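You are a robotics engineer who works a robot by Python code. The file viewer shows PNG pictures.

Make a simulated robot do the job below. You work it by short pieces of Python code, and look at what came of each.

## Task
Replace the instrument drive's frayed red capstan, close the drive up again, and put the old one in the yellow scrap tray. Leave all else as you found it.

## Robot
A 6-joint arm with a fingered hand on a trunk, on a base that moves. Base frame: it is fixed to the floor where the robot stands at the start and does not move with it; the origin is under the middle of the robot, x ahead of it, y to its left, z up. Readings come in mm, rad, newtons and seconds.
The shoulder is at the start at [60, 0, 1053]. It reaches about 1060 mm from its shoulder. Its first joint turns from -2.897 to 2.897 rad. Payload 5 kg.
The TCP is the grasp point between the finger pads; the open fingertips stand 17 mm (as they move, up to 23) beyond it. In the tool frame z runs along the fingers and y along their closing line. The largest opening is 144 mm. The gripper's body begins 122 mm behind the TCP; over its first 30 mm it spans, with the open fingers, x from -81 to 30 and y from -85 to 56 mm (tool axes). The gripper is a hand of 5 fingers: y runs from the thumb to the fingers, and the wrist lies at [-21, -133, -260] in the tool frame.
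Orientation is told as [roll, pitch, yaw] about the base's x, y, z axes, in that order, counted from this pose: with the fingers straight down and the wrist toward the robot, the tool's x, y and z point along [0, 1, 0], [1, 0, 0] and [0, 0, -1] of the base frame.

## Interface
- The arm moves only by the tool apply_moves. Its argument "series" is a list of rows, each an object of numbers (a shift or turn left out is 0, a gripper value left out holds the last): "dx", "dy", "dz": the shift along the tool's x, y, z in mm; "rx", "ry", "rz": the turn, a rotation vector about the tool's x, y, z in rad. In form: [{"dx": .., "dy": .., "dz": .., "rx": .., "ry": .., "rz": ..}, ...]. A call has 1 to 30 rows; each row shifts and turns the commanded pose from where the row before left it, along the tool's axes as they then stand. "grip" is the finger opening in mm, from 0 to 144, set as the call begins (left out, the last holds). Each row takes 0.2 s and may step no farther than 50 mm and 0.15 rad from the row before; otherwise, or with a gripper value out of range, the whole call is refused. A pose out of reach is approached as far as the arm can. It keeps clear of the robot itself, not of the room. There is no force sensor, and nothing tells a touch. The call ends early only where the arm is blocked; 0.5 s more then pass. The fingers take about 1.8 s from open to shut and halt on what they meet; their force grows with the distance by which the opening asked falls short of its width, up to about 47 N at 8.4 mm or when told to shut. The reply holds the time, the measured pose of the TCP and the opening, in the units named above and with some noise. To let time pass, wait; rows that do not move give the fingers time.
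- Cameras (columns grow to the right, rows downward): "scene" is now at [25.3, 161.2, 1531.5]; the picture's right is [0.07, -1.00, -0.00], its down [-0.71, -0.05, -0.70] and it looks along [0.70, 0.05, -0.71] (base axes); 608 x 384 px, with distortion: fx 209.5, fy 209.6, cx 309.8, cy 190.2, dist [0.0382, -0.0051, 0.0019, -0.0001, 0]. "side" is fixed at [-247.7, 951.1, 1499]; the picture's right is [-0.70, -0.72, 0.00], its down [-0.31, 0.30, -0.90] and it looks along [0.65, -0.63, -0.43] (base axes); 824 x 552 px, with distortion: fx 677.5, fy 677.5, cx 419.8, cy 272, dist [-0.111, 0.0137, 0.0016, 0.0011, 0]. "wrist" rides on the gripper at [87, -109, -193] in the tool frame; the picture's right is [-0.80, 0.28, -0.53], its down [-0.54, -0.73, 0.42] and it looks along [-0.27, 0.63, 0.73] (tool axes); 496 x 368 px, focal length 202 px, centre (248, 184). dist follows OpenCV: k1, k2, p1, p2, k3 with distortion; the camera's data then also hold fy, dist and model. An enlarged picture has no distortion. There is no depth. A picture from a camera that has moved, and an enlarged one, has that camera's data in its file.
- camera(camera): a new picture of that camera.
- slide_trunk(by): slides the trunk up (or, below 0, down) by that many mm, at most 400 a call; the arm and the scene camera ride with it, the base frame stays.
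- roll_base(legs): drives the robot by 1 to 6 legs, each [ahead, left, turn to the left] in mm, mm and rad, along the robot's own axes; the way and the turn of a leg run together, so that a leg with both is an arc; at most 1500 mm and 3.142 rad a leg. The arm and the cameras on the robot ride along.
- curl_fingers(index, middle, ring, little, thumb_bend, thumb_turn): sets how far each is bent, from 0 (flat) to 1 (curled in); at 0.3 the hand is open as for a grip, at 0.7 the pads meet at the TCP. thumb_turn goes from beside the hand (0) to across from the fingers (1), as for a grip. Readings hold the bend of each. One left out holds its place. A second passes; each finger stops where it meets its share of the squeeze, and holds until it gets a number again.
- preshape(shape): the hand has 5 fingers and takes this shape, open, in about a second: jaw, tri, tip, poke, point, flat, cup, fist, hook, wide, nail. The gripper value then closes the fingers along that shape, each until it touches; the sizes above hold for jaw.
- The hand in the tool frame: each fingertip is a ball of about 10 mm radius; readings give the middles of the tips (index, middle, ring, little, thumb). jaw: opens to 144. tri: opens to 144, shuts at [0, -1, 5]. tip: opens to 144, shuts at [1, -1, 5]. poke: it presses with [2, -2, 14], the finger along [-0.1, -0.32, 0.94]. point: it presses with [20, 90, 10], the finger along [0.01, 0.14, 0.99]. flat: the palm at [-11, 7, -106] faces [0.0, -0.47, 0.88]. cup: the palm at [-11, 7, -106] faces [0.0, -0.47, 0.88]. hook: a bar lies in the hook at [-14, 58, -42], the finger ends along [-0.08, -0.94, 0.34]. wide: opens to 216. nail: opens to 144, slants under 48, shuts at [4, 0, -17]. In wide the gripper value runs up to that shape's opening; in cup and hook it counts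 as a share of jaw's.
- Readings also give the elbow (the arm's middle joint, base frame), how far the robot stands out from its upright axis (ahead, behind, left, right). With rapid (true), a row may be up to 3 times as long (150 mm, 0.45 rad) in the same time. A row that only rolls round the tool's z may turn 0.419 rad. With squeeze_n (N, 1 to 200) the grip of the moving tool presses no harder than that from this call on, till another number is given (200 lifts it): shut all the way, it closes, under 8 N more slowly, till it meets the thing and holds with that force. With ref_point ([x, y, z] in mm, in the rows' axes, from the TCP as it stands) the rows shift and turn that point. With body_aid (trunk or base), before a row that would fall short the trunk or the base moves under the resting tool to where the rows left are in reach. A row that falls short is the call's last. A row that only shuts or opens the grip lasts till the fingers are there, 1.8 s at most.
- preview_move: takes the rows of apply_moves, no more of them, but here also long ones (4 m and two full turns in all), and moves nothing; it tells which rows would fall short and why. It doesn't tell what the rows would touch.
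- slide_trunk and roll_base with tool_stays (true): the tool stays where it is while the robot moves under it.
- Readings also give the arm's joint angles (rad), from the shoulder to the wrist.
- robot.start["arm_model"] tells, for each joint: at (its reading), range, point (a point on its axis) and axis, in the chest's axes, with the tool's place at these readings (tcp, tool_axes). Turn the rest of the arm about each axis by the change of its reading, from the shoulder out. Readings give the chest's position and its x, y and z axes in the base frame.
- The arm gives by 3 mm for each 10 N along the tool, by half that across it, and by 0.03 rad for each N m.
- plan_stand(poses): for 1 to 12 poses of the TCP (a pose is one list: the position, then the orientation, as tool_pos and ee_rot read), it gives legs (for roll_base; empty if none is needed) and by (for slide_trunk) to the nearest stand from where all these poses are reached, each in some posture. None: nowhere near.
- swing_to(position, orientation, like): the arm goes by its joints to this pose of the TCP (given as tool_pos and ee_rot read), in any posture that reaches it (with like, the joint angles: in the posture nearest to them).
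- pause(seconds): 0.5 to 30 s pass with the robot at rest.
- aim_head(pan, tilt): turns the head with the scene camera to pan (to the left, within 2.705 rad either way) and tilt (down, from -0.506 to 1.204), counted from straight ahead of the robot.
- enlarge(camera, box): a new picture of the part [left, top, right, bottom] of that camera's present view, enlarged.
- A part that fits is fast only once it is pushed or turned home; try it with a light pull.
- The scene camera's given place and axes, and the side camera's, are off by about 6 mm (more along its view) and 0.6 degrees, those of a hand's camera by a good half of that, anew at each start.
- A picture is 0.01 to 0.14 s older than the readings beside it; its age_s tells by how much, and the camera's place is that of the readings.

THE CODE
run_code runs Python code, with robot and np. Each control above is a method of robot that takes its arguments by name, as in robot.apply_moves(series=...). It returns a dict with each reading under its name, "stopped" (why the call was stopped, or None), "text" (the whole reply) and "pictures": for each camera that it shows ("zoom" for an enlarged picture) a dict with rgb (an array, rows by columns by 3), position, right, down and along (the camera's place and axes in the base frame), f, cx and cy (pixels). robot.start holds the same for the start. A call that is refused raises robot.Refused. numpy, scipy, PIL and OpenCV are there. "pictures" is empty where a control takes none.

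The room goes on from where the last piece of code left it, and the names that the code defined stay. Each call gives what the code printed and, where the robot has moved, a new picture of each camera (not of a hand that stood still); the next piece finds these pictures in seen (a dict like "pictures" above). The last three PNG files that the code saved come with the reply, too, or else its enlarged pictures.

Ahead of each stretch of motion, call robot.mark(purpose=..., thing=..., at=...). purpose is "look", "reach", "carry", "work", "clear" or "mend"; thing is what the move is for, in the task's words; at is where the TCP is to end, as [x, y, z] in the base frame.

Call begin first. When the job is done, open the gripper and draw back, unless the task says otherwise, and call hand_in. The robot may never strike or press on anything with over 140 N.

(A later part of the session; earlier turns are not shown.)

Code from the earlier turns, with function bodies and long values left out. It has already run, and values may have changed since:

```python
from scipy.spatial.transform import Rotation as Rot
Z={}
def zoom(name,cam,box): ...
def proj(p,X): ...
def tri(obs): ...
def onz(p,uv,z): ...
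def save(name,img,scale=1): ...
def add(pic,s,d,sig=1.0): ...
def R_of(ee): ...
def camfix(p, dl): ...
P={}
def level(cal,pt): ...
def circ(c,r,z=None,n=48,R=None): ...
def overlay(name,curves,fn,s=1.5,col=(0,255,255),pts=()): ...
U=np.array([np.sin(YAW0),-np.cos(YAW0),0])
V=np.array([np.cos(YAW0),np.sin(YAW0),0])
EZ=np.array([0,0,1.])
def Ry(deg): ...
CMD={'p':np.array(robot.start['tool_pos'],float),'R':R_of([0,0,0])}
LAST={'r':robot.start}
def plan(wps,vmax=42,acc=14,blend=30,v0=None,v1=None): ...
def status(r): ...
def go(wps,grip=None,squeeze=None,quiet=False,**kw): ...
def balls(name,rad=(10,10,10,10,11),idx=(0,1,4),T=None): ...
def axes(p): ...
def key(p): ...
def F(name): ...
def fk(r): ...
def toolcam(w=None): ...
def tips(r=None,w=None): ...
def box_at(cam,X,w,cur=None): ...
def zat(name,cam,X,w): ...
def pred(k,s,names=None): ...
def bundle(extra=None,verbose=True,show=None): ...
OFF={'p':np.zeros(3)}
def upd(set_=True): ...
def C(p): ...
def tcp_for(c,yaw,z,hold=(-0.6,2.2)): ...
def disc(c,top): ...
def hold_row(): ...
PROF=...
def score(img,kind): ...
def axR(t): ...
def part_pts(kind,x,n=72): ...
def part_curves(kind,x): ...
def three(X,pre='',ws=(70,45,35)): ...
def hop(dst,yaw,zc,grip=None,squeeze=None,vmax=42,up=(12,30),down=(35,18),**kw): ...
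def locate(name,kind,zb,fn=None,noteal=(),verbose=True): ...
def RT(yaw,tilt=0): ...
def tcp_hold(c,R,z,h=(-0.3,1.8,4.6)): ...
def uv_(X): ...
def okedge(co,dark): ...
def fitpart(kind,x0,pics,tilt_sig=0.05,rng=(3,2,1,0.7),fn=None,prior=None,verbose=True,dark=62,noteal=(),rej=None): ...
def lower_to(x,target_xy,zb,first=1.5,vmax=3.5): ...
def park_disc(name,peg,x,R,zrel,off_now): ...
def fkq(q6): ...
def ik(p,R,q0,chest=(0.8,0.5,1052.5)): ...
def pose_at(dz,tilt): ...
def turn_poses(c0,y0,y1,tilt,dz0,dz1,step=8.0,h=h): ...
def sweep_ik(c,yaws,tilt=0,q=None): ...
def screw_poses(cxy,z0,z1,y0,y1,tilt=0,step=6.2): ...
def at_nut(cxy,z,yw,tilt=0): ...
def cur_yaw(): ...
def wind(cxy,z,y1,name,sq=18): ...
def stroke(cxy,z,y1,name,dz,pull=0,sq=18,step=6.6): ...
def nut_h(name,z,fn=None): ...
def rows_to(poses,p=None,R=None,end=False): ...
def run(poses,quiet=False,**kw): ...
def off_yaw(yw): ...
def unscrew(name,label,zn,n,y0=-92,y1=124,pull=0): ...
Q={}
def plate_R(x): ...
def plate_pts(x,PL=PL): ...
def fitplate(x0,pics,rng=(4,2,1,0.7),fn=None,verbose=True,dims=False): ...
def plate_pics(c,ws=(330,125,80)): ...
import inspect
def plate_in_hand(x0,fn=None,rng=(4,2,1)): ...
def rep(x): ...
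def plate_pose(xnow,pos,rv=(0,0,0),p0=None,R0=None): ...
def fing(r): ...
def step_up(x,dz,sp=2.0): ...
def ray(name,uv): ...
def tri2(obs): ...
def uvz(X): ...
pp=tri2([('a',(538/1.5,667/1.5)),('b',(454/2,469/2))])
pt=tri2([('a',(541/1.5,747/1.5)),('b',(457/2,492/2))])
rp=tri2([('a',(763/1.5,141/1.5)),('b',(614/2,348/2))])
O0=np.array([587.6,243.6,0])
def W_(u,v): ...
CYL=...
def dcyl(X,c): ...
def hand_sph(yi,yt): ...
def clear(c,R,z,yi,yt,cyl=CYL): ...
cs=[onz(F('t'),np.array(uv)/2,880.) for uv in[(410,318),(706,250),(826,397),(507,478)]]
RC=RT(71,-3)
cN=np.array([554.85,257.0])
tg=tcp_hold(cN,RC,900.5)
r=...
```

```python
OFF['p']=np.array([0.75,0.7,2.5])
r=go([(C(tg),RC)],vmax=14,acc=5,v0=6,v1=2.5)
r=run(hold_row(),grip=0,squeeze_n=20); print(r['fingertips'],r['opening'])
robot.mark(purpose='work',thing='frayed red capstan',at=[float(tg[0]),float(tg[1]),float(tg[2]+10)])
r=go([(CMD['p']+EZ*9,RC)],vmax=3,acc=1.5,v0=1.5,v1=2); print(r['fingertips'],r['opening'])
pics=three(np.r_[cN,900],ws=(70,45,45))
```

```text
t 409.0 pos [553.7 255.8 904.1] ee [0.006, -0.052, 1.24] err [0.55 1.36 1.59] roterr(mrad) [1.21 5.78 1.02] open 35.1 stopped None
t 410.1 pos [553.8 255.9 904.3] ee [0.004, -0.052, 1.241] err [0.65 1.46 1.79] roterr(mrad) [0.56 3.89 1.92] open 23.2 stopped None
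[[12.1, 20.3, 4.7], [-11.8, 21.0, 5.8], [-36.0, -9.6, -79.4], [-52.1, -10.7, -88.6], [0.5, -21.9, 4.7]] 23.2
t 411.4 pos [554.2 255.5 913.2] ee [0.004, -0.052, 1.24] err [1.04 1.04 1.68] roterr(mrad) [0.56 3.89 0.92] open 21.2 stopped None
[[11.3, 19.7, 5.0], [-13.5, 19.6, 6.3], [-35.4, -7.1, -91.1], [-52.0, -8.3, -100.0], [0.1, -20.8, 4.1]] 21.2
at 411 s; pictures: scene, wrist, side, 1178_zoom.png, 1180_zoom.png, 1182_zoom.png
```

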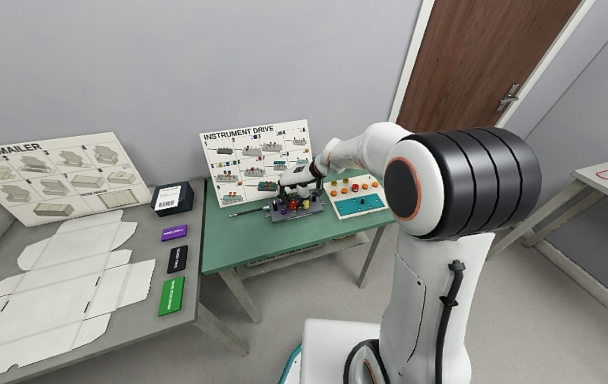

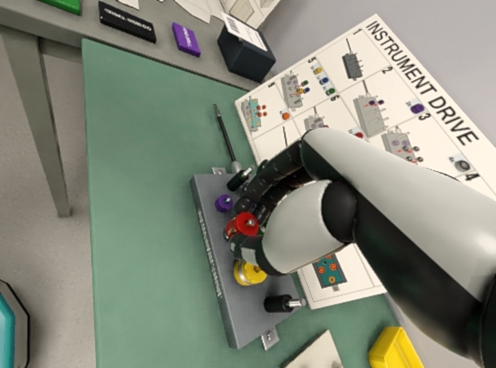

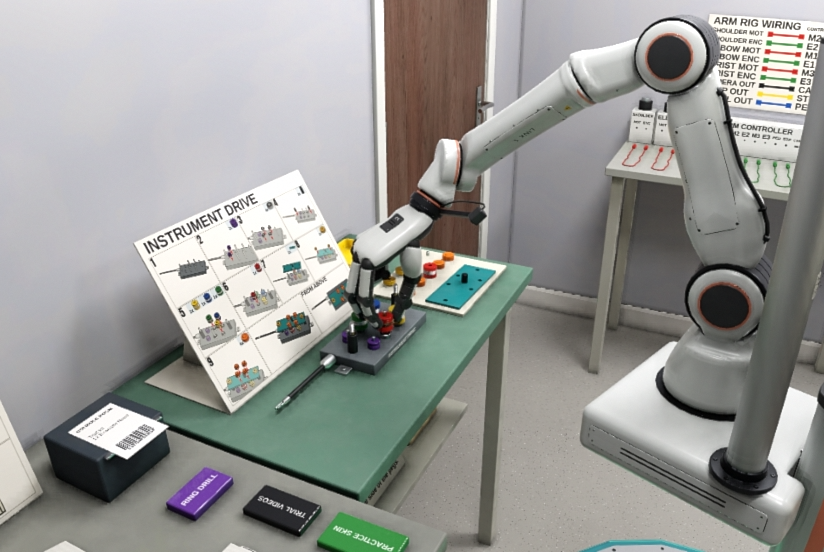

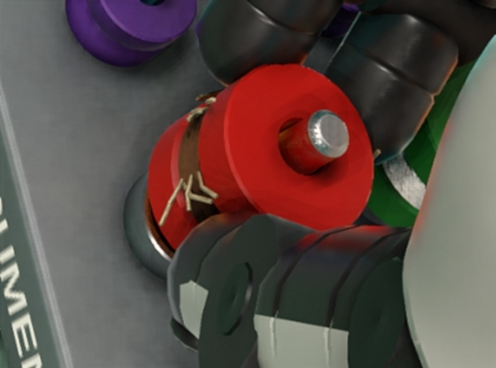

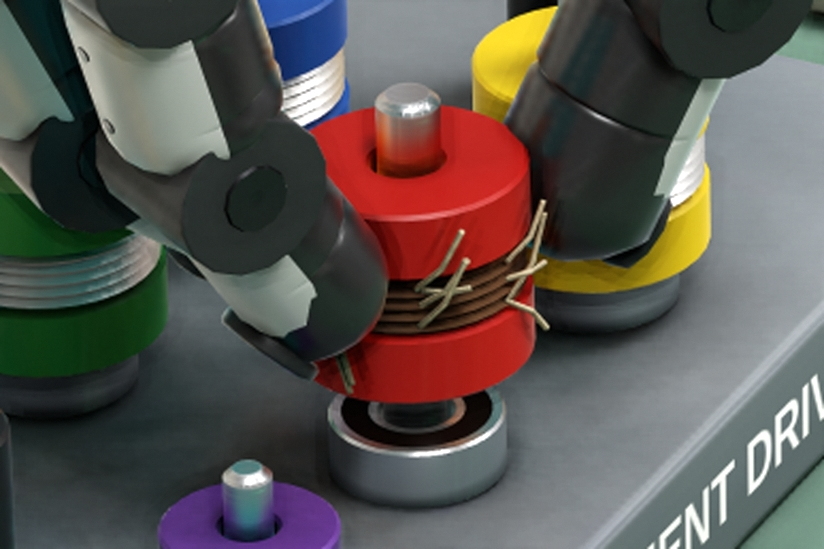

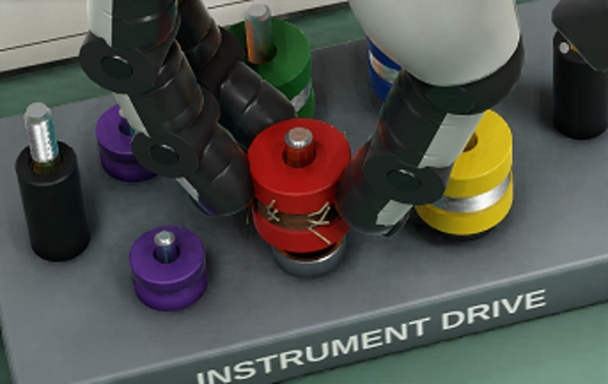

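```python
TR=np.array([884.,60.]); RTy=RT(38,-3)
p0=CMD['p'].copy(); ZC=C(tcp_hold(cN,RC,972))[2]
lift=plan([(p0+EZ*39,RC)],vmax=7,acc=2.5,v0=3,v1=7)
end=C(tcp_hold(TR,RTy,857+20.2+10))
sv=dict(CMD); CMD['p'],CMD['R']=lift[-1]
rest=plan([(np.r_[p0[:2],ZC],RC),(np.r_[W_(215,15),ZC],RT(52,-3)),(np.r_[end[:2],ZC-15],RTy),(end,RTy)],blend=[(18,30),110,(45,45)],vmax=42,acc=8,v0=9,v1=4)
CMD.update(sv); poses=lift+rest; print(len(poses))
pv=robot.preview_move(series=rows_to(poses[2:] if len(poses)>30 else poses)); print(pv['text'])
assert 'every row is in reach' in pv['text']
robot.mark(purpose='carry',thing='frayed red capstan',at=[float(a) for a in tcp_hold(TR,RTy,877.5)])
r=run(poses); print(r['fingertips'],r['opening'],r['joint angles'])
pics=three(np.r_[TR,880],ws=(90,70,70))
xo2=fitpart('cap',np.r_[TR,867],pics,rng=(6,4,2,1,0.7),fn='tr')
```

```text
24
every row is in reach
fingertips at the last pose, as now bent (base frame): [[891.0, 82.0, 887.0], [906.0, 62.0, 886.0], [895.0, 25.0, 982.0], [904.0, 11.0, 990.0], [866.0, 47.0, 886.0]]
t 416.7 pos [882.2  60.1 890.5] ee [0.004, -0.052, 0.662] err [0.77 1.79 1.34] roterr(mrad) [ 3.03  3.39 -1.25] open 19.8 stopped None
[[11.3, 19.7, 5.0], [-13.6, 19.9, 5.1], [-35.5, -6.7, -93.2], [-52.0, -8.3, -100.0], [-1.3, -21.1, 4.0]] 19.8 [0.066, 0.974, 0.0, 0.873, 0.354, 0.977, -1.3]
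cap bottom centre [884.    60.4  867.17] tilt deg [0.86 1.11] n {'w': 40, 's': 53, 'c': 39} medres mm 0.15 wrist shift [0.99 0.03 0.41]
at 417 s; pictures: scene, wrist, side, tr.png
```

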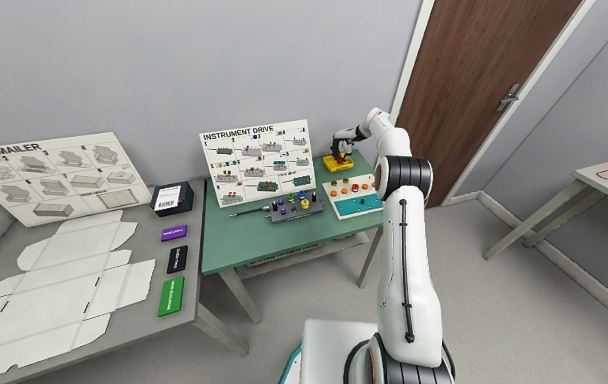

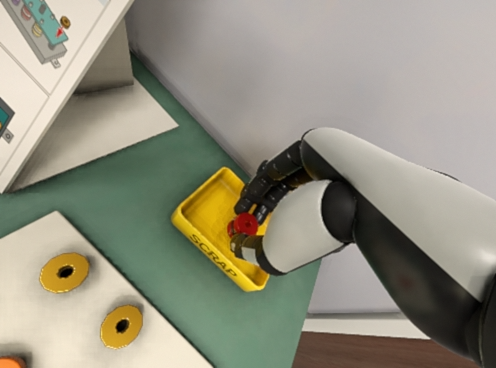

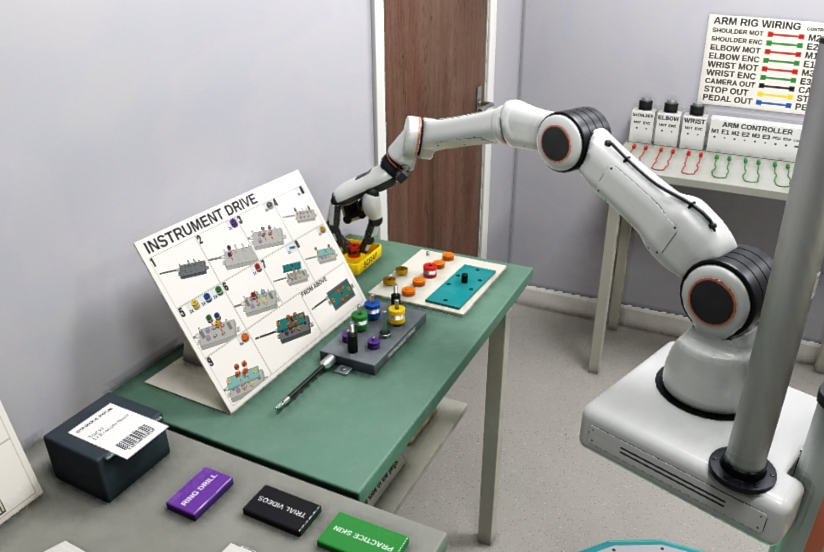

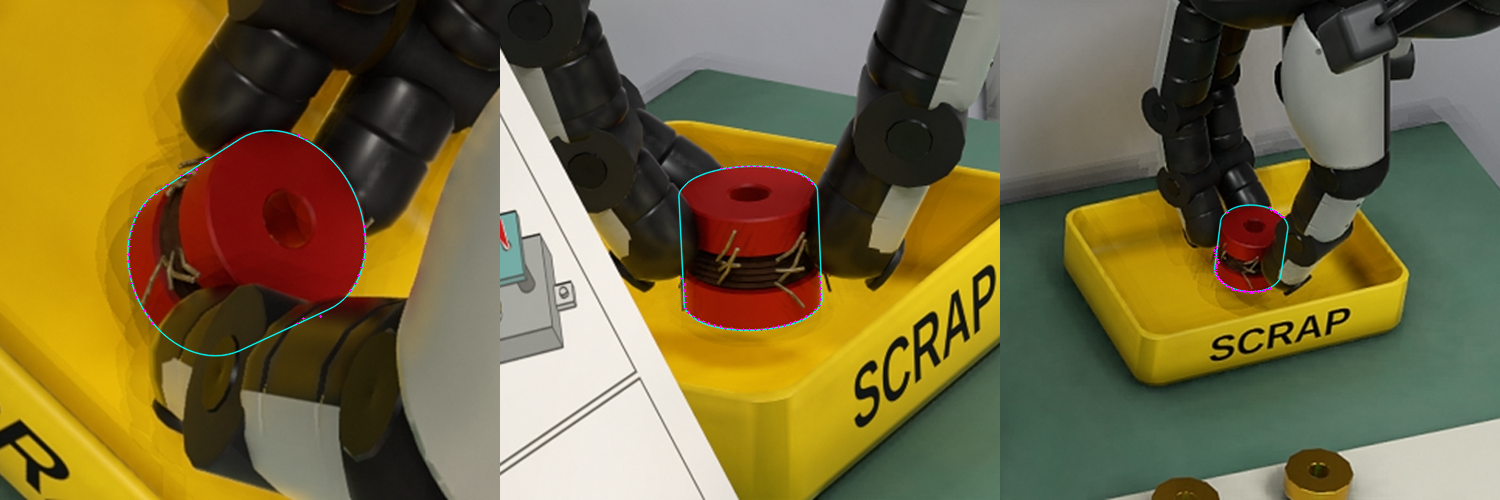

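```python
r=go([(CMD['p']+2.3*V-EZ*10,CMD['R'])],vmax=4,acc=2,v0=3,v1=1.5)
robot.mark(purpose='clear',thing='frayed red capstan',at=[884.0,60.0,925.0])
r=run(hold_row(),grip=35); print(r['fingertips'],r['opening'])
RN=RT(45,-3); cM=np.array(P['cap'][:2]); tg=tcp_hold(cM,RN,878.4)
OFF['p']=np.array([0.9,0.9,2.3])
robot.mark(purpose='reach',thing='new red capstan',at=[float(a) for a in tg])
r=hop(C(tg+EZ*28),RN,940,up=(25,35),down=(45,22)); print(r['fingertips'],r['opening'])
t=locate(cM,'cap',858.0,fn='l')
xn=fitpart('cap',np.r_[cM,858],['s','c'],fn='l2')
zat('t','scene',np.array([885,67,870.]),70); save('tray',Z['t']['rgb'],1.3)
```

```text
t 417.8 pos [885.6  59.5 880.1] ee [0.004, -0.052, 0.662] err [1.98 0.37 0.94] roterr(mrad) [ 3.03  3.39 -1.25] open 19.8 stopped None
t 419.3 pos [885.7  59.4 880.5] ee [0.004, -0.052, 0.662] err [2.08 0.27 1.34] roterr(mrad) [ 3.03  3.39 -1.25] open 36.0 stopped None
[[12.1, 27.5, 4.6], [-12.9, 28.3, 5.5], [-36.7, -8.6, -82.6], [-52.1, -11.7, -90.8], [-0.7, -28.6, 4.2]] 36.0
t 422.4 pos [699.2  -1.1 911. ] ee [0.001, -0.051, 0.785] err [2.01 2.11 2.4 ] roterr(mrad) [-0.61  1.92 -0.61] open 36.2 stopped None
[[12.1, 27.5, 4.6], [-12.9, 28.3, 5.5], [-36.2, -9.7, -79.6], [-52.1, -12.3, -88.1], [-0.7, -28.6, 4.2]] 36.2
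cap bottom centre [699.92  -0.93 858.02] tilt deg [0. 0.] n {'w': 71} medres mm 0.03 wrist shift [0. 0. 0.]
tcp by camera data [698.92  -1.76 911.16] by landmark [698.76  -1.89 911.14] minus cmd [1.57 1.32 2.54]
cap bottom centre [698.4   -1.47 858.1 ] tilt deg [0.55 1.29] n {'s': 65, 'c': 87} medres mm 0.09 wrist shift [0. 0. 0.]
at 422 s; pictures: scene, wrist, side, l.png, l2.png, tray.png
```

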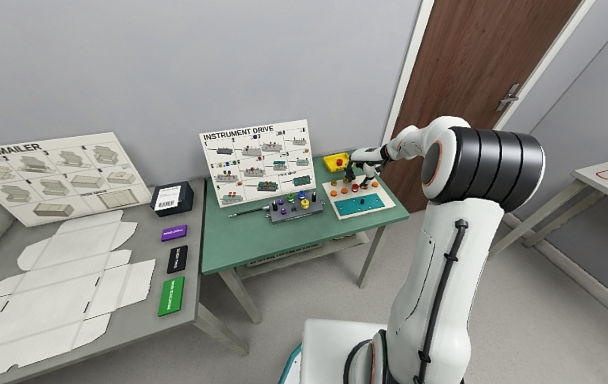

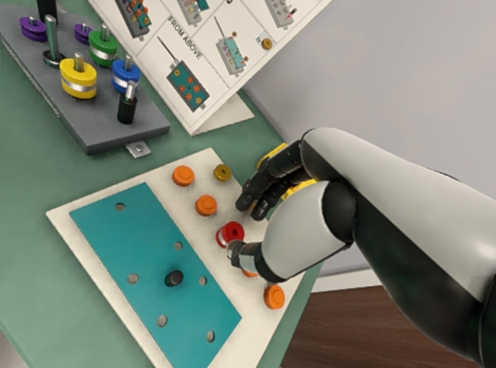

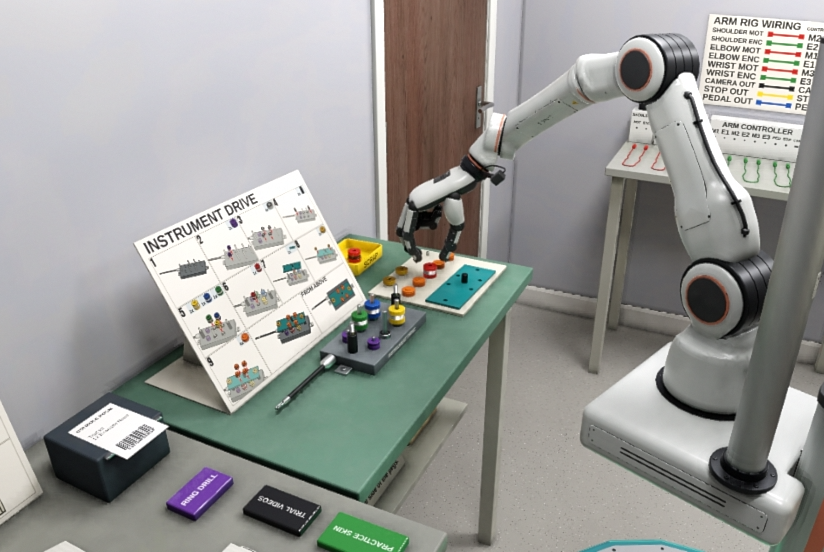

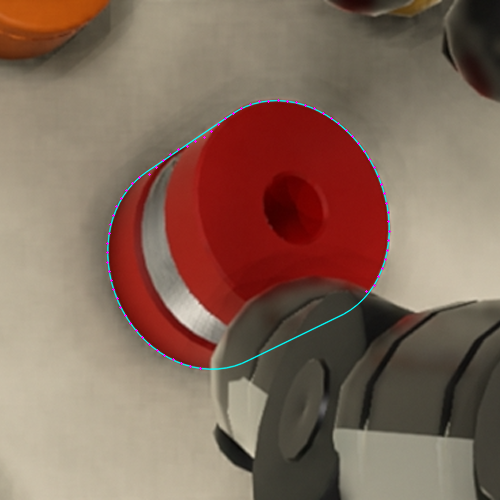

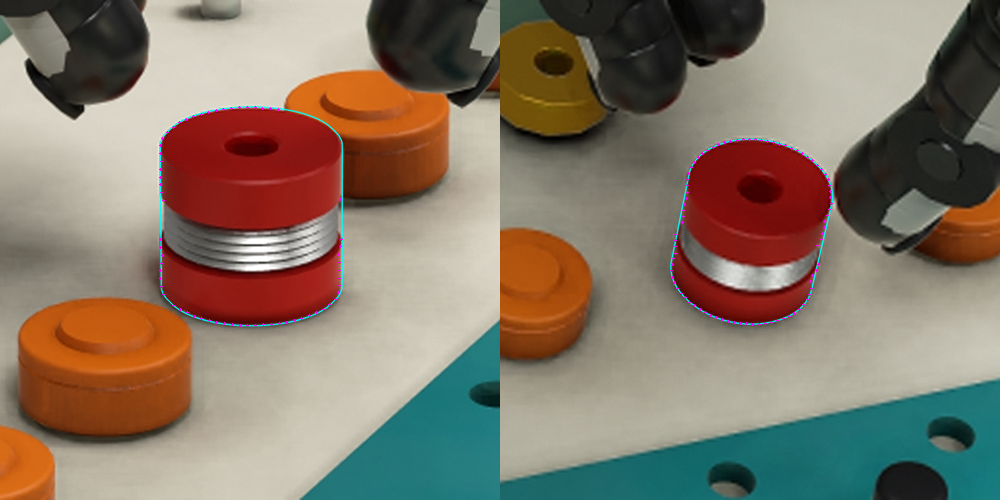

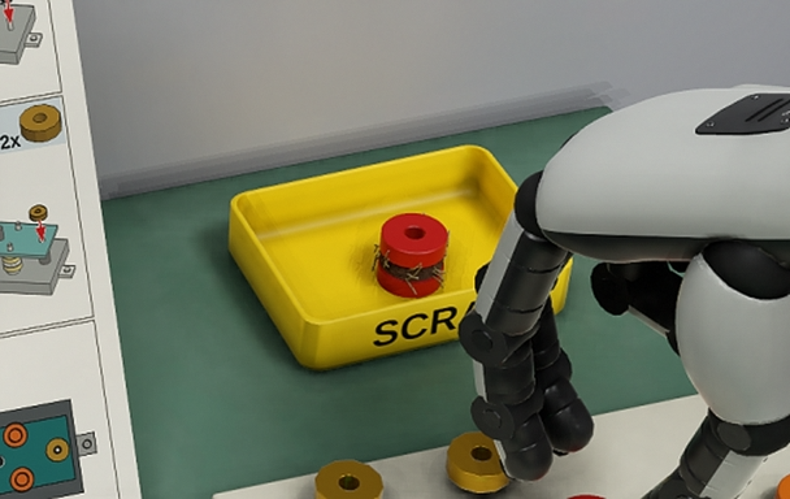

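```python
OFF['p']=np.array([1.5,1.3,2.5])
r=go([(C(tg),RN)],vmax=12,acc=5,v0=6,v1=2.5)
r=run(hold_row(),grip=0,squeeze_n=18); print(r['fingertips'],r['opening'])
robot.mark(purpose='carry',thing='new red capstan',at=[float(a) for a in tcp_hold(cN,RC,900.5)])
p0=CMD['p'].copy()
lift=plan([(p0+EZ*14,RN)],vmax=7,acc=2.5,v0=2.5,v1=7)
OFF['p']=np.array([0.75,0.7,2.5]); end=C(tcp_hold(cN,RC,925.3+20.2+6)); ZC=end[2]+20
sv=dict(CMD); CMD['p'],CMD['R']=lift[-1]
rest=plan([(np.r_[p0[:2],ZC],RN),(np.r_[end[:2],ZC],RC),(end,RC)],blend=[(60,60),(40,16)],vmax=42,acc=9,v0=12,v1=4)
CMD.update(sv)
r=run(lift+rest); print(r['fingertips'],r['opening'])
_ok0=okedge
pics=three(np.r_[cN,940],ws=(70,45,45))
xc=fitpart('cap',np.r_[cN,931.3],pics,rng=(4,2,1,0.7),fn='l')
```

```text
t 423.7 pos [696.8  -2.4 883.2] ee [0.001, -0.051, 0.785] err [0.19 1.25 2.78] roterr(mrad) [-0.61  1.92 -0.61] open 36.2 stopped None
t 424.8 pos [696.8  -2.4 883.5] ee [0.001, -0.051, 0.785] err [0.19 1.25 3.08] roterr(mrad) [-0.61  1.92 -0.61] open 23.8 stopped None
[[12.2, 21.3, 5.0], [-12.3, 21.1, 5.4], [-35.6, -9.1, -81.9], [-51.6, -10.6, -91.1], [0.7, -20.0, 4.2]] 23.8
t 429.2 pos [553.7 256.  955.4] ee [0.002, -0.049, 1.238] err [0.49 1.5  1.88] roterr(mrad) [-2.94  2.97 -1.19] open 22.1 stopped None
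[[11.2, 19.6, 4.3], [-12.8, 20.9, 5.9], [-35.7, -6.2, -92.6], [-52.4, -8.2, -100.8], [0.4, -21.3, 3.4]] 22.1
cap bottom centre [554.68 256.77 931.6 ] tilt deg [-0.48  1.97] n {'w': 11, 's': 37, 'c': 19} medres mm 0.08 wrist shift [0.59 0.21 0.42]
at 429 s; pictures: scene, wrist, side, l.png
```

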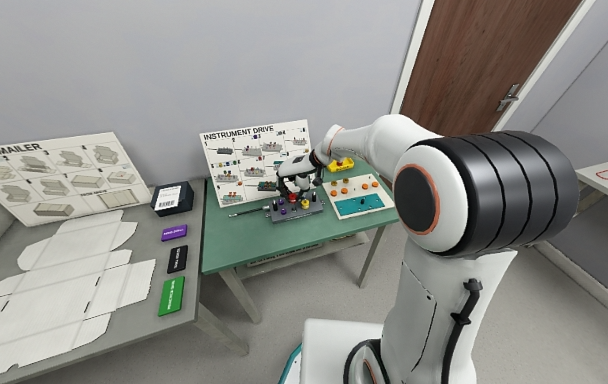

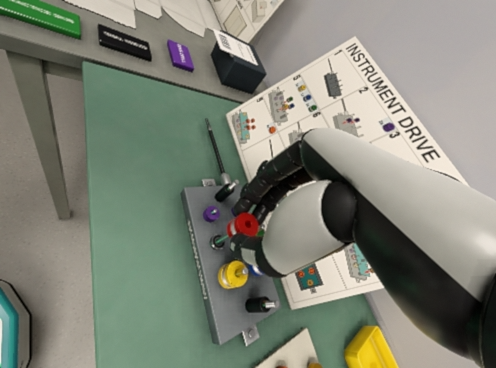

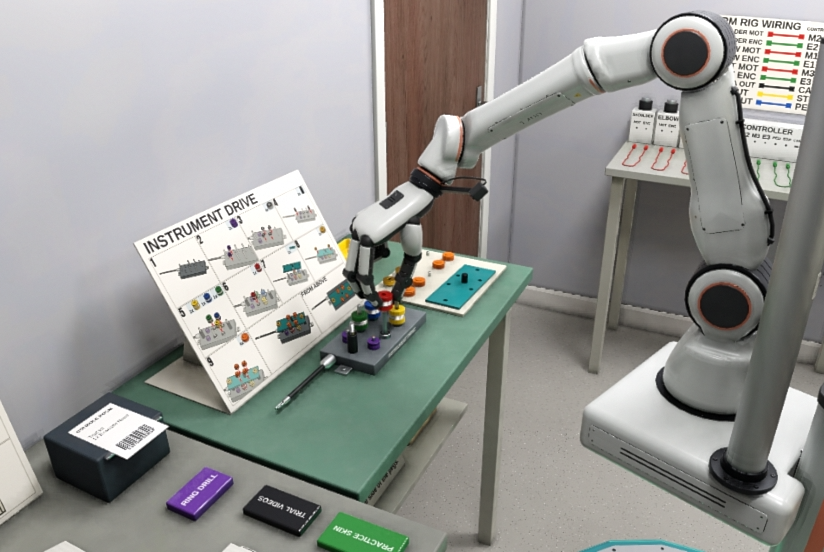

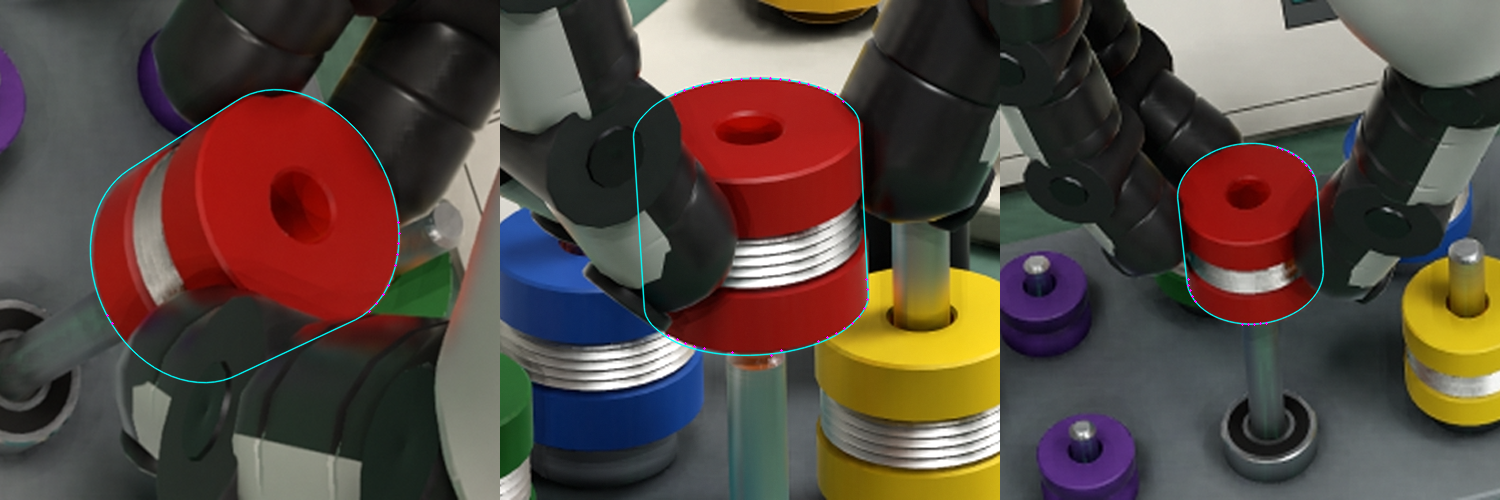

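```python
def part_pose(x,bottom,gain=1.0):
    ax=axR(x[3:5])[:,2]; rv=np.cross(ax,EZ)*gain
    D=Rot.from_rotvec(rv).as_matrix()
    return (np.array(bottom)+D@(CMD['p']+OFF['p']-x[:3])-OFF['p'],D@CMD['R'])
print(axR(xc[3:5])[:,2])
pin=np.array([554.85,257.0])
a=part_pose(xc,np.r_[pin,927.5],0.8); b=part_pose(xc,np.r_[pin,912],0.8)
r=go([a,b],vmax=4,acc=1.2,v0=3,v1=3,blend=1); print(r['fingertips'],r['opening'])
pics=three(np.r_[cN,922],ws=(70,45,45))
xc2=fitpart('cap',np.r_[cN,912],pics,rng=(4,2,1,0.7),fn='l')
```

```text
[0.03 0.01 1.  ]
t 431.1 pos [553.6 255.8 935.1] ee [-0.026, -0.066, 1.239] err [0.92 1.25 1.24] roterr(mrad) [-2.31 -1.39 -1.6 ] open 21.9 stopped None
[[11.2, 19.6, 4.3], [-12.8, 20.9, 5.9], [-35.7, -6.2, -92.6], [-52.4, -8.2, -100.8], [0.4, -21.3, 3.4]] 21.9
cap bottom centre [554.34 257.87 912.13] tilt deg [1.09 1.51] n {'w': 11, 's': 41, 'c': 6} medres mm 0.05 wrist shift [-0.04 -0.15 -0.16]
at 431 s; pictures: scene, wrist, side, l.png
```

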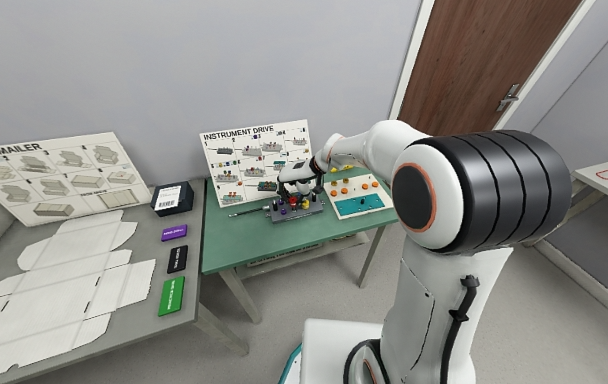

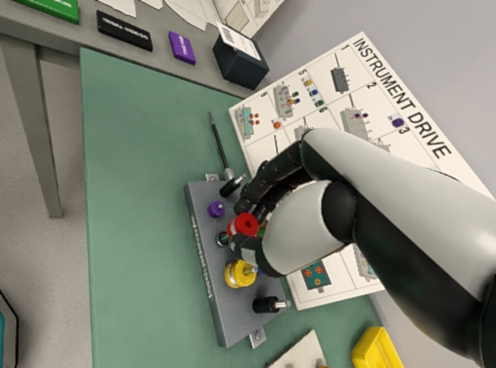

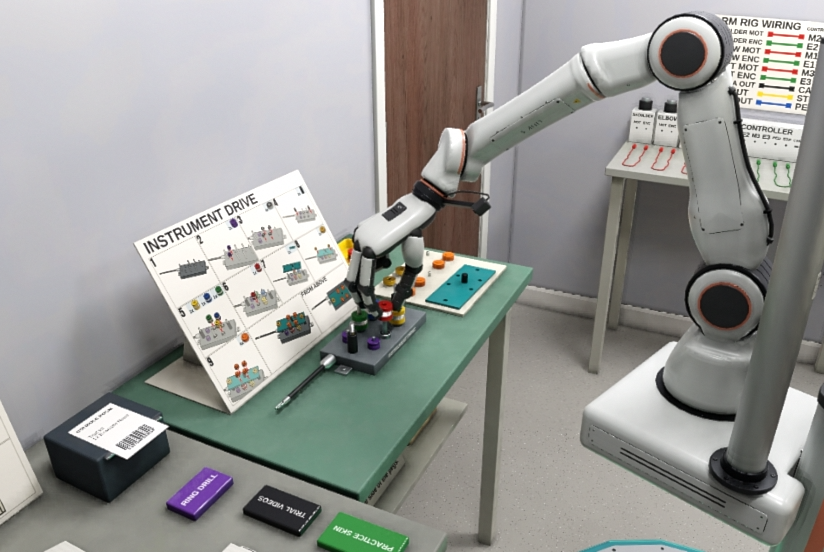

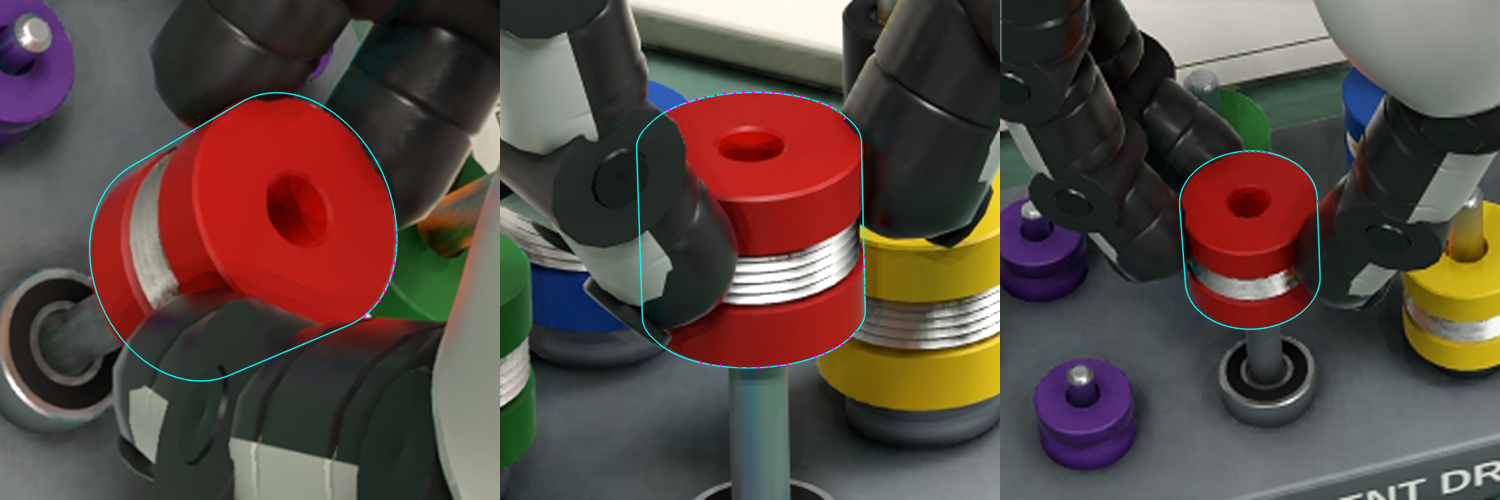

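```python
seat=CMD['p']-EZ*(xc2[2]-880.3)
r=go([(seat+EZ*2,CMD['R'])],vmax=7,acc=2,v0=4,v1=3,quiet=True) if False else None
poses=plan([(seat+EZ*1,CMD['R'])],vmax=7,acc=2,v0=4,v1=3)+[(seat-EZ*d,CMD['R']) for d in(1,2.5,3.5,4)]
robot.mark(purpose='work',thing='new red capstan',at=[float(a) for a in seat+OFF['p']])
r=run(poses); print(r['fingertips'],r['opening'])
pics=three(np.r_[cN,895],ws=(70,45,45))
xc3=fitpart('cap',np.r_[cN,880.3],pics,rng=(3,2,1,0.7),fn='l',tilt_sig=0.01)
```

```text
t 433.3 pos [554.6 255.9 902.9] ee [-0.027, -0.068, 1.239] err [1.95 1.31 4.83] roterr(mrad) [-0.75 -2.99 -1.67] open 21.4 stopped None
[[12.2, 18.9, 4.9], [-11.5, 19.9, 5.3], [-35.7, -6.2, -92.6], [-52.4, -8.2, -100.8], [-0.8, -21.5, 4.0]] 21.4
cap bottom centre [555.38 256.89 880.43] tilt deg [-0.01  0.14] n {'w': 2, 's': 10, 'c': 4} medres mm 0.03 wrist shift [0.03 0.11 0.07]
at 433 s; pictures: scene, wrist, side, l.png
```

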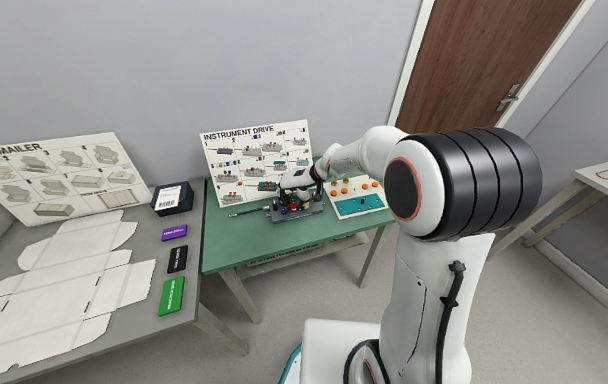

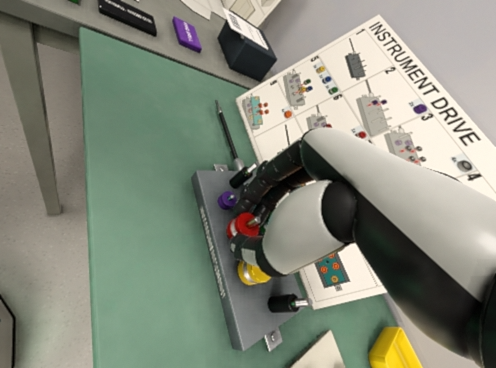

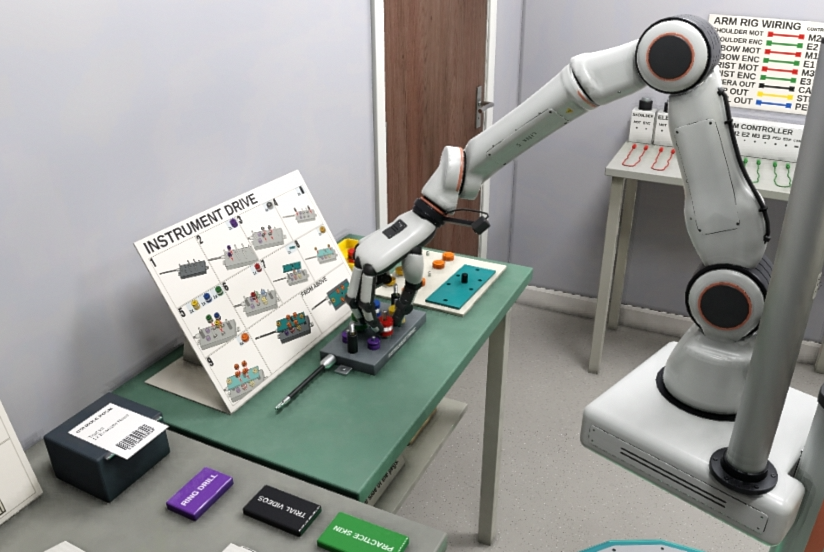

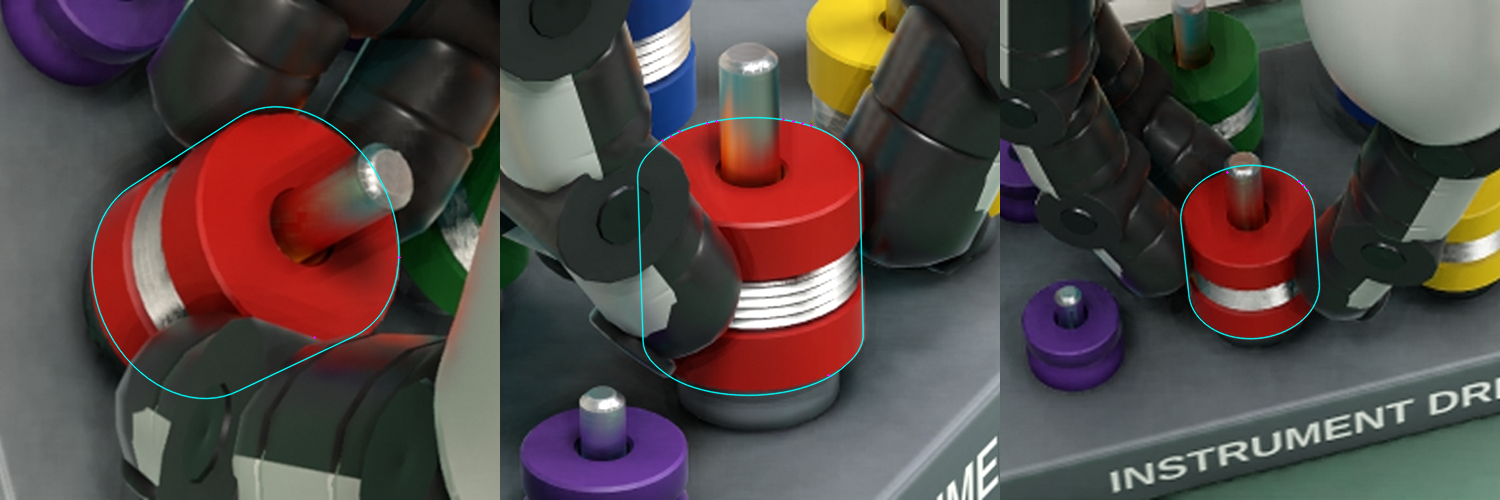

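```python
zoom('a','side',[190,290,300,370]); zoom('b','side',[245,220,345,300]); zoom('c','side',[195,340,285,410])
save('a',Z['a']['rgb'],1.3); save('b',Z['b']['rgb'],1.3); save('c',Z['c']['rgb'],1.3)
```

```text
at 433 s; pictures: a.png, b.png, c.png
```

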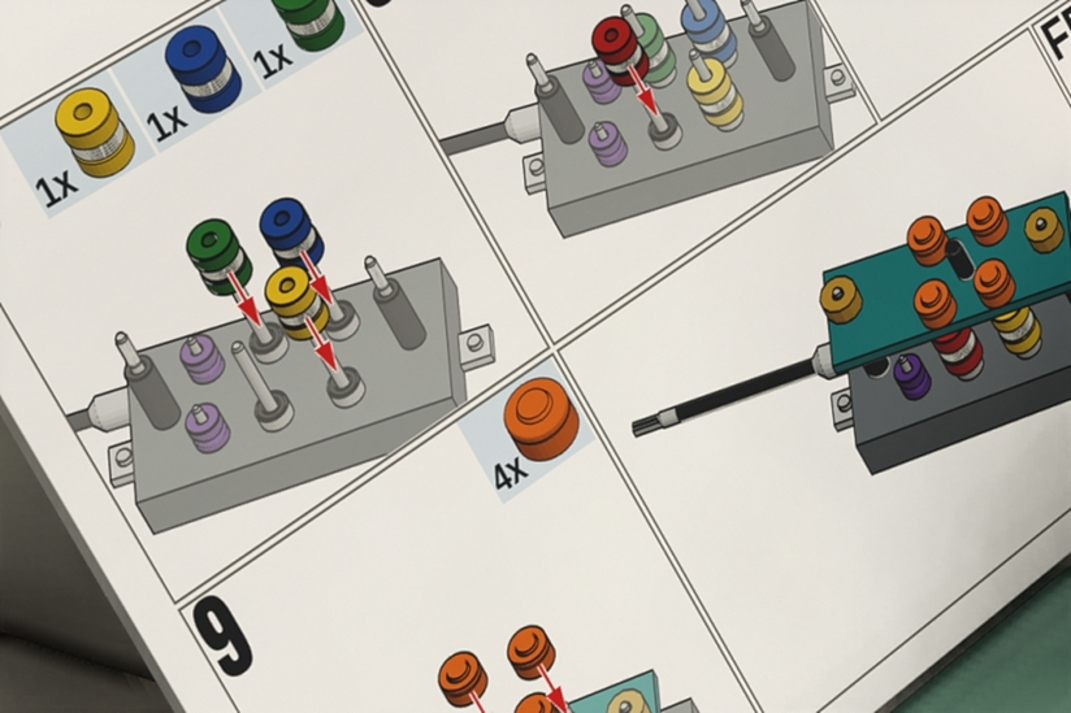

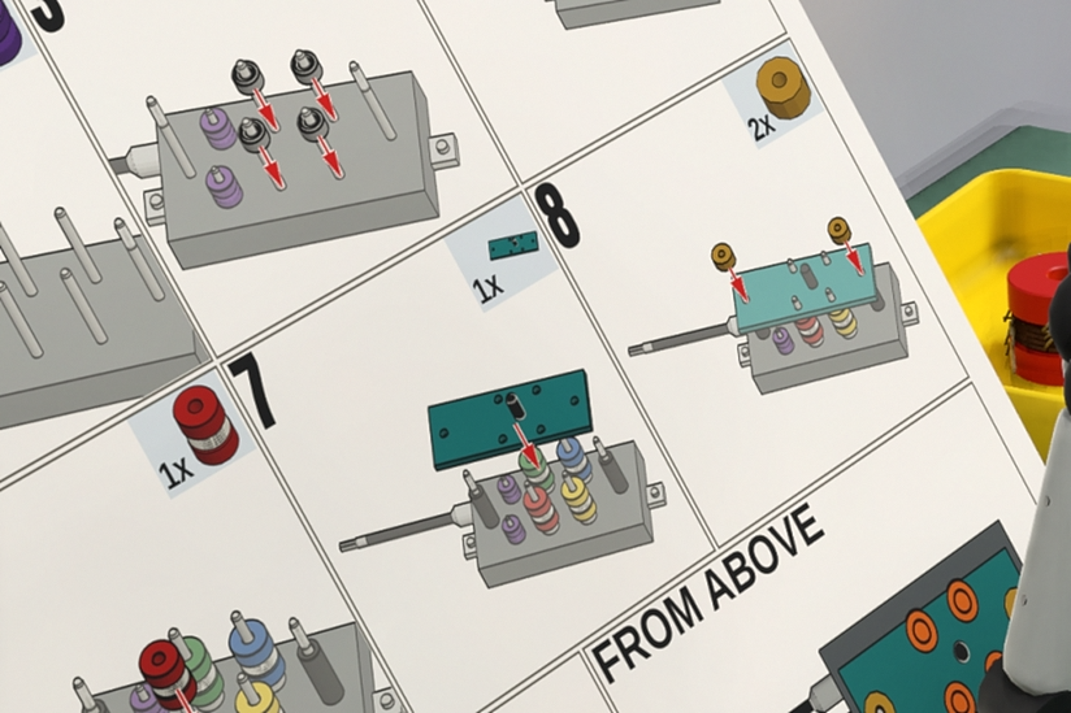

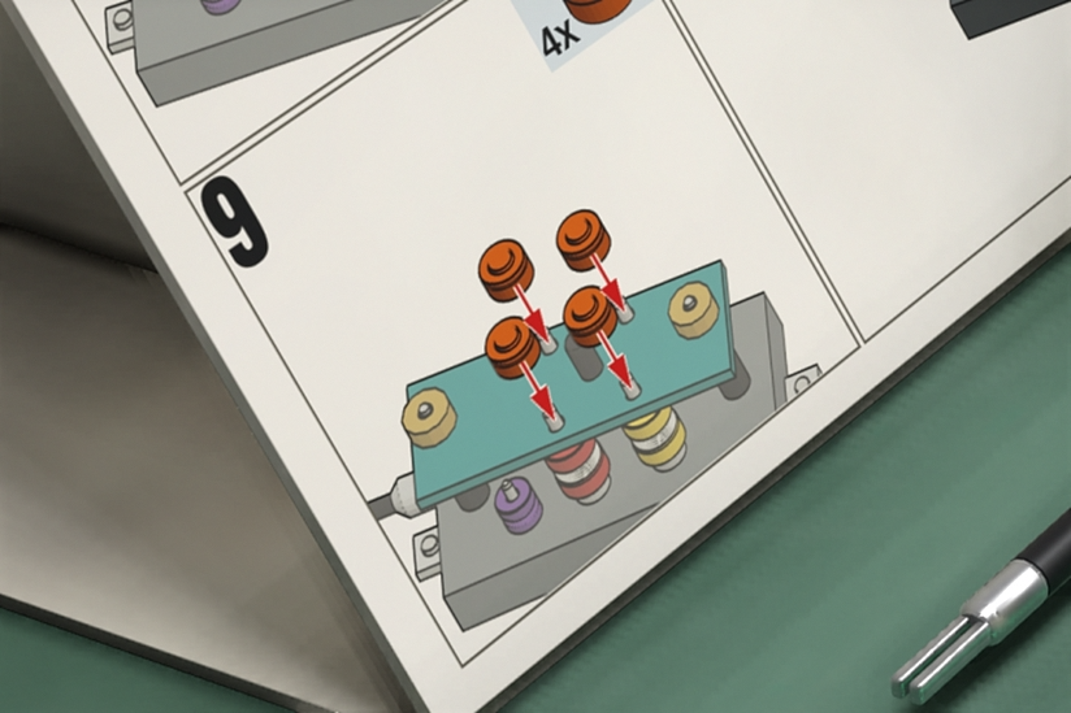

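```python
def okany(co,dark): return co.max()>=48
def fitcap(x0,pics,**k):
    global okedge
    okedge=okany
    try: return fitpart('cap',x0,pics,**k)
    finally: okedge=_ok0
R_=CMD['R']
r=run([(seat-EZ*d,R_) for d in(5.5,7,8,8)],grip=0,squeeze_n=24); print(r['fingertips'],r['opening'])
zat('s','side',np.r_[cN,895],45); zat('c','scene',np.r_[cN,895],45)
xa=fitpart('cap',np.r_[cN,880.3],['s','c'],rng=(2,1,0.7),tilt_sig=0.01)
r=run([(seat-EZ*d,R_) for d in(6,3,0.5,-1.2)]); print(r['fingertips'],r['opening'])
pics=three(np.r_[cN,895],ws=(70,45,45))
xb=fitpart('cap',np.r_[cN,881],['s','c'],rng=(3,2,1,0.7),fn='l',tilt_sig=0.01)
```

```text
t 434.2 pos [554.3 255.2 903. ] ee [-0.027, -0.067, 1.239] err [1.66 0.64 8.95] roterr(mrad) [-1.69 -2.66 -1.66] open 22.3 stopped None
[[12.2, 18.9, 4.9], [-13.6, 20.0, 5.2], [-35.7, -6.2, -92.6], [-52.4, -8.2, -100.8], [0.4, -21.3, 3.0]] 22.3
cap bottom centre [562.78 250.84 875.13] tilt deg [0.02 0.04] n {'s': 8, 'c': 1} medres mm 0.03 wrist shift [0. 0. 0.]
t 435.3 pos [553.  255.6 904.2] ee [-0.025, -0.068, 1.238] err [0.3  1.09 0.92] roterr(mrad) [-0.1  -1.1  -2.53] open 22.5 stopped None
[[12.2, 18.9, 4.9], [-13.6, 20.0, 5.2], [-35.7, -6.2, -92.6], [-52.4, -8.2, -100.8], [-0.1, -20.6, 4.0]] 22.5
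cap bottom centre [560.43 252.87 877.29] tilt deg [0.02 0.03] n {'s': 10} medres mm 0.03 wrist shift [0. 0. 0.]
at 435 s; pictures: scene, wrist, side, l.png
```

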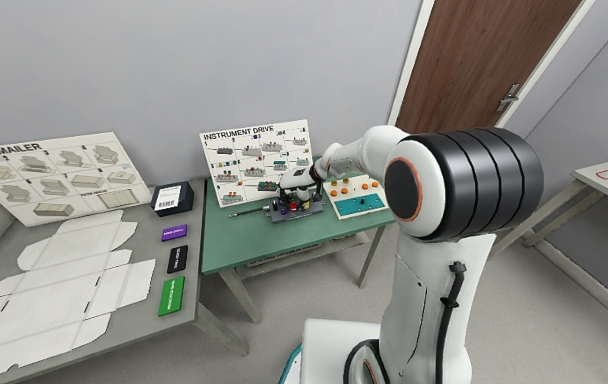

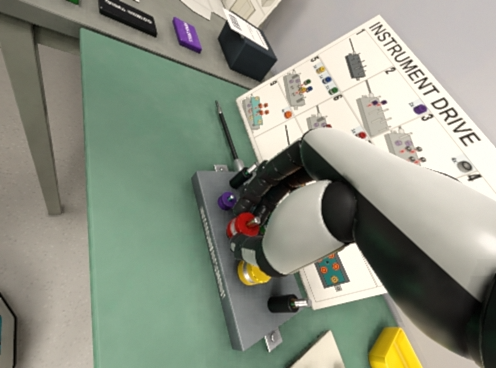

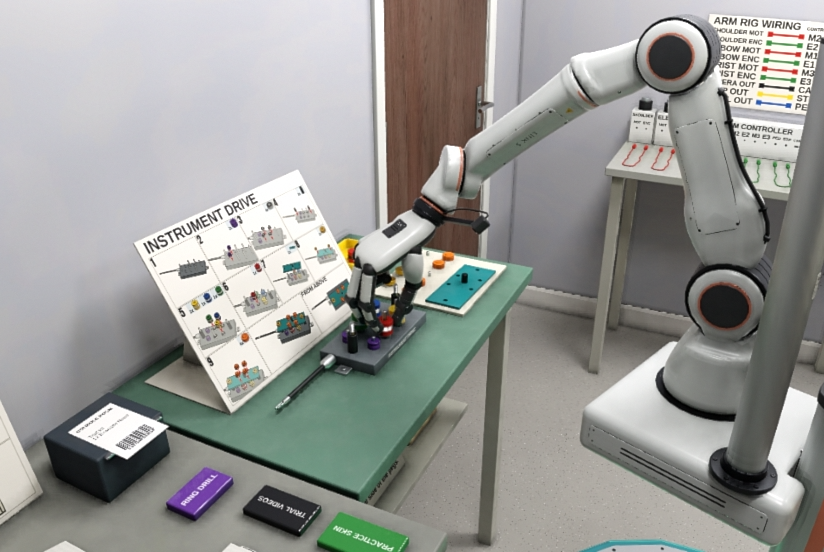

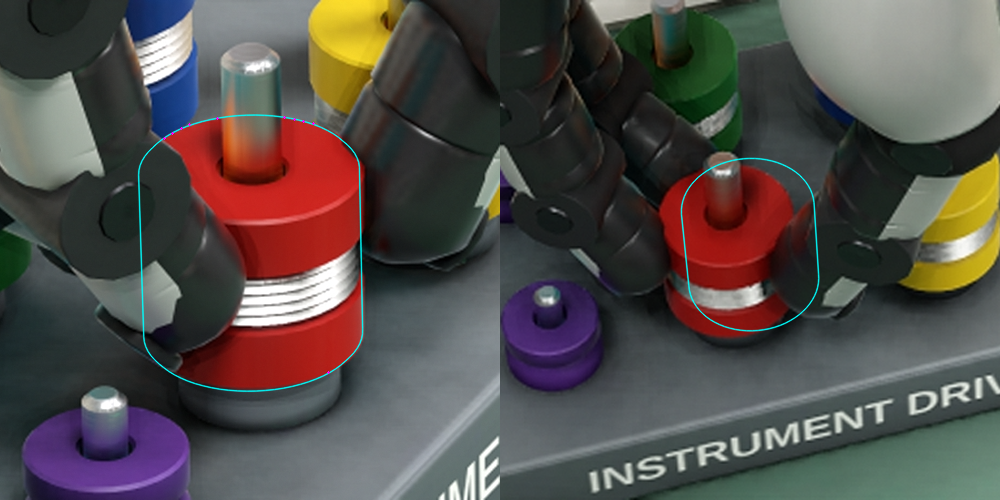

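```python
xb=fitpart('cap',np.r_[cN,881],['s'],rng=(2,1,0.7),tilt_sig=0.01,prior=np.array([0.2,0.2,20]))
robot.mark(purpose='clear',thing='new red capstan',at=[float(cN[0]),float(cN[1]),960.0])
r=run([(seat+EZ*0.5,R_)],grip=35); print(r['fingertips'],r['opening'])
r=go([(seat+EZ*48,R_),(np.r_[W_(60,-60),968],RT(85,-3))],blend=[(14,30)],vmax=36,acc=9,v0=5)
zat('s','side',np.r_[cN,895],35); zat('c','scene',np.r_[cN,895],30)
xb=fitcap(np.r_[cN,880.3],['s','c'],rng=(2,1,0.7),fn='l',tilt_sig=0.01)
zat('a','side',np.r_[Q['pinNL'][:2],895]+V*15,60); save('a',Z['a']['rgb'],1.5)
```

```text
cap bottom centre [555.01 257.18 881.11] tilt deg [-0.13  0.34] n {'s': 10} medres mm 0.07 wrist shift [0. 0. 0.]
t 436.8 pos [553.  255.4 904.3] ee [-0.025, -0.068, 1.238] err [0.27 0.85 1.72] roterr(mrad) [-0.1  -1.1  -2.53] open 35.1 stopped None
[[13.0, 27.4, 6.1], [-12.5, 28.1, 5.8], [-35.2, -9.6, -82.4], [-51.8, -10.4, -91.1], [0.3, -28.2, 4.0]] 35.1
t 438.9 pos [553.2 168.3 969.1] ee [0.001, -0.056, 1.485] err [0.81 1.87 1.08] roterr(mrad) [3.35 1.18 1.35] open 35.0 stopped None
cap bottom centre [555.03 256.82 880.28] tilt deg [-0.12 -0.15] n {'s': 50, 'c': 37} medres mm 0.09 wrist shift [0. 0. 0.]
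at 439 s; pictures: scene, wrist, side, l.png, a.png
```

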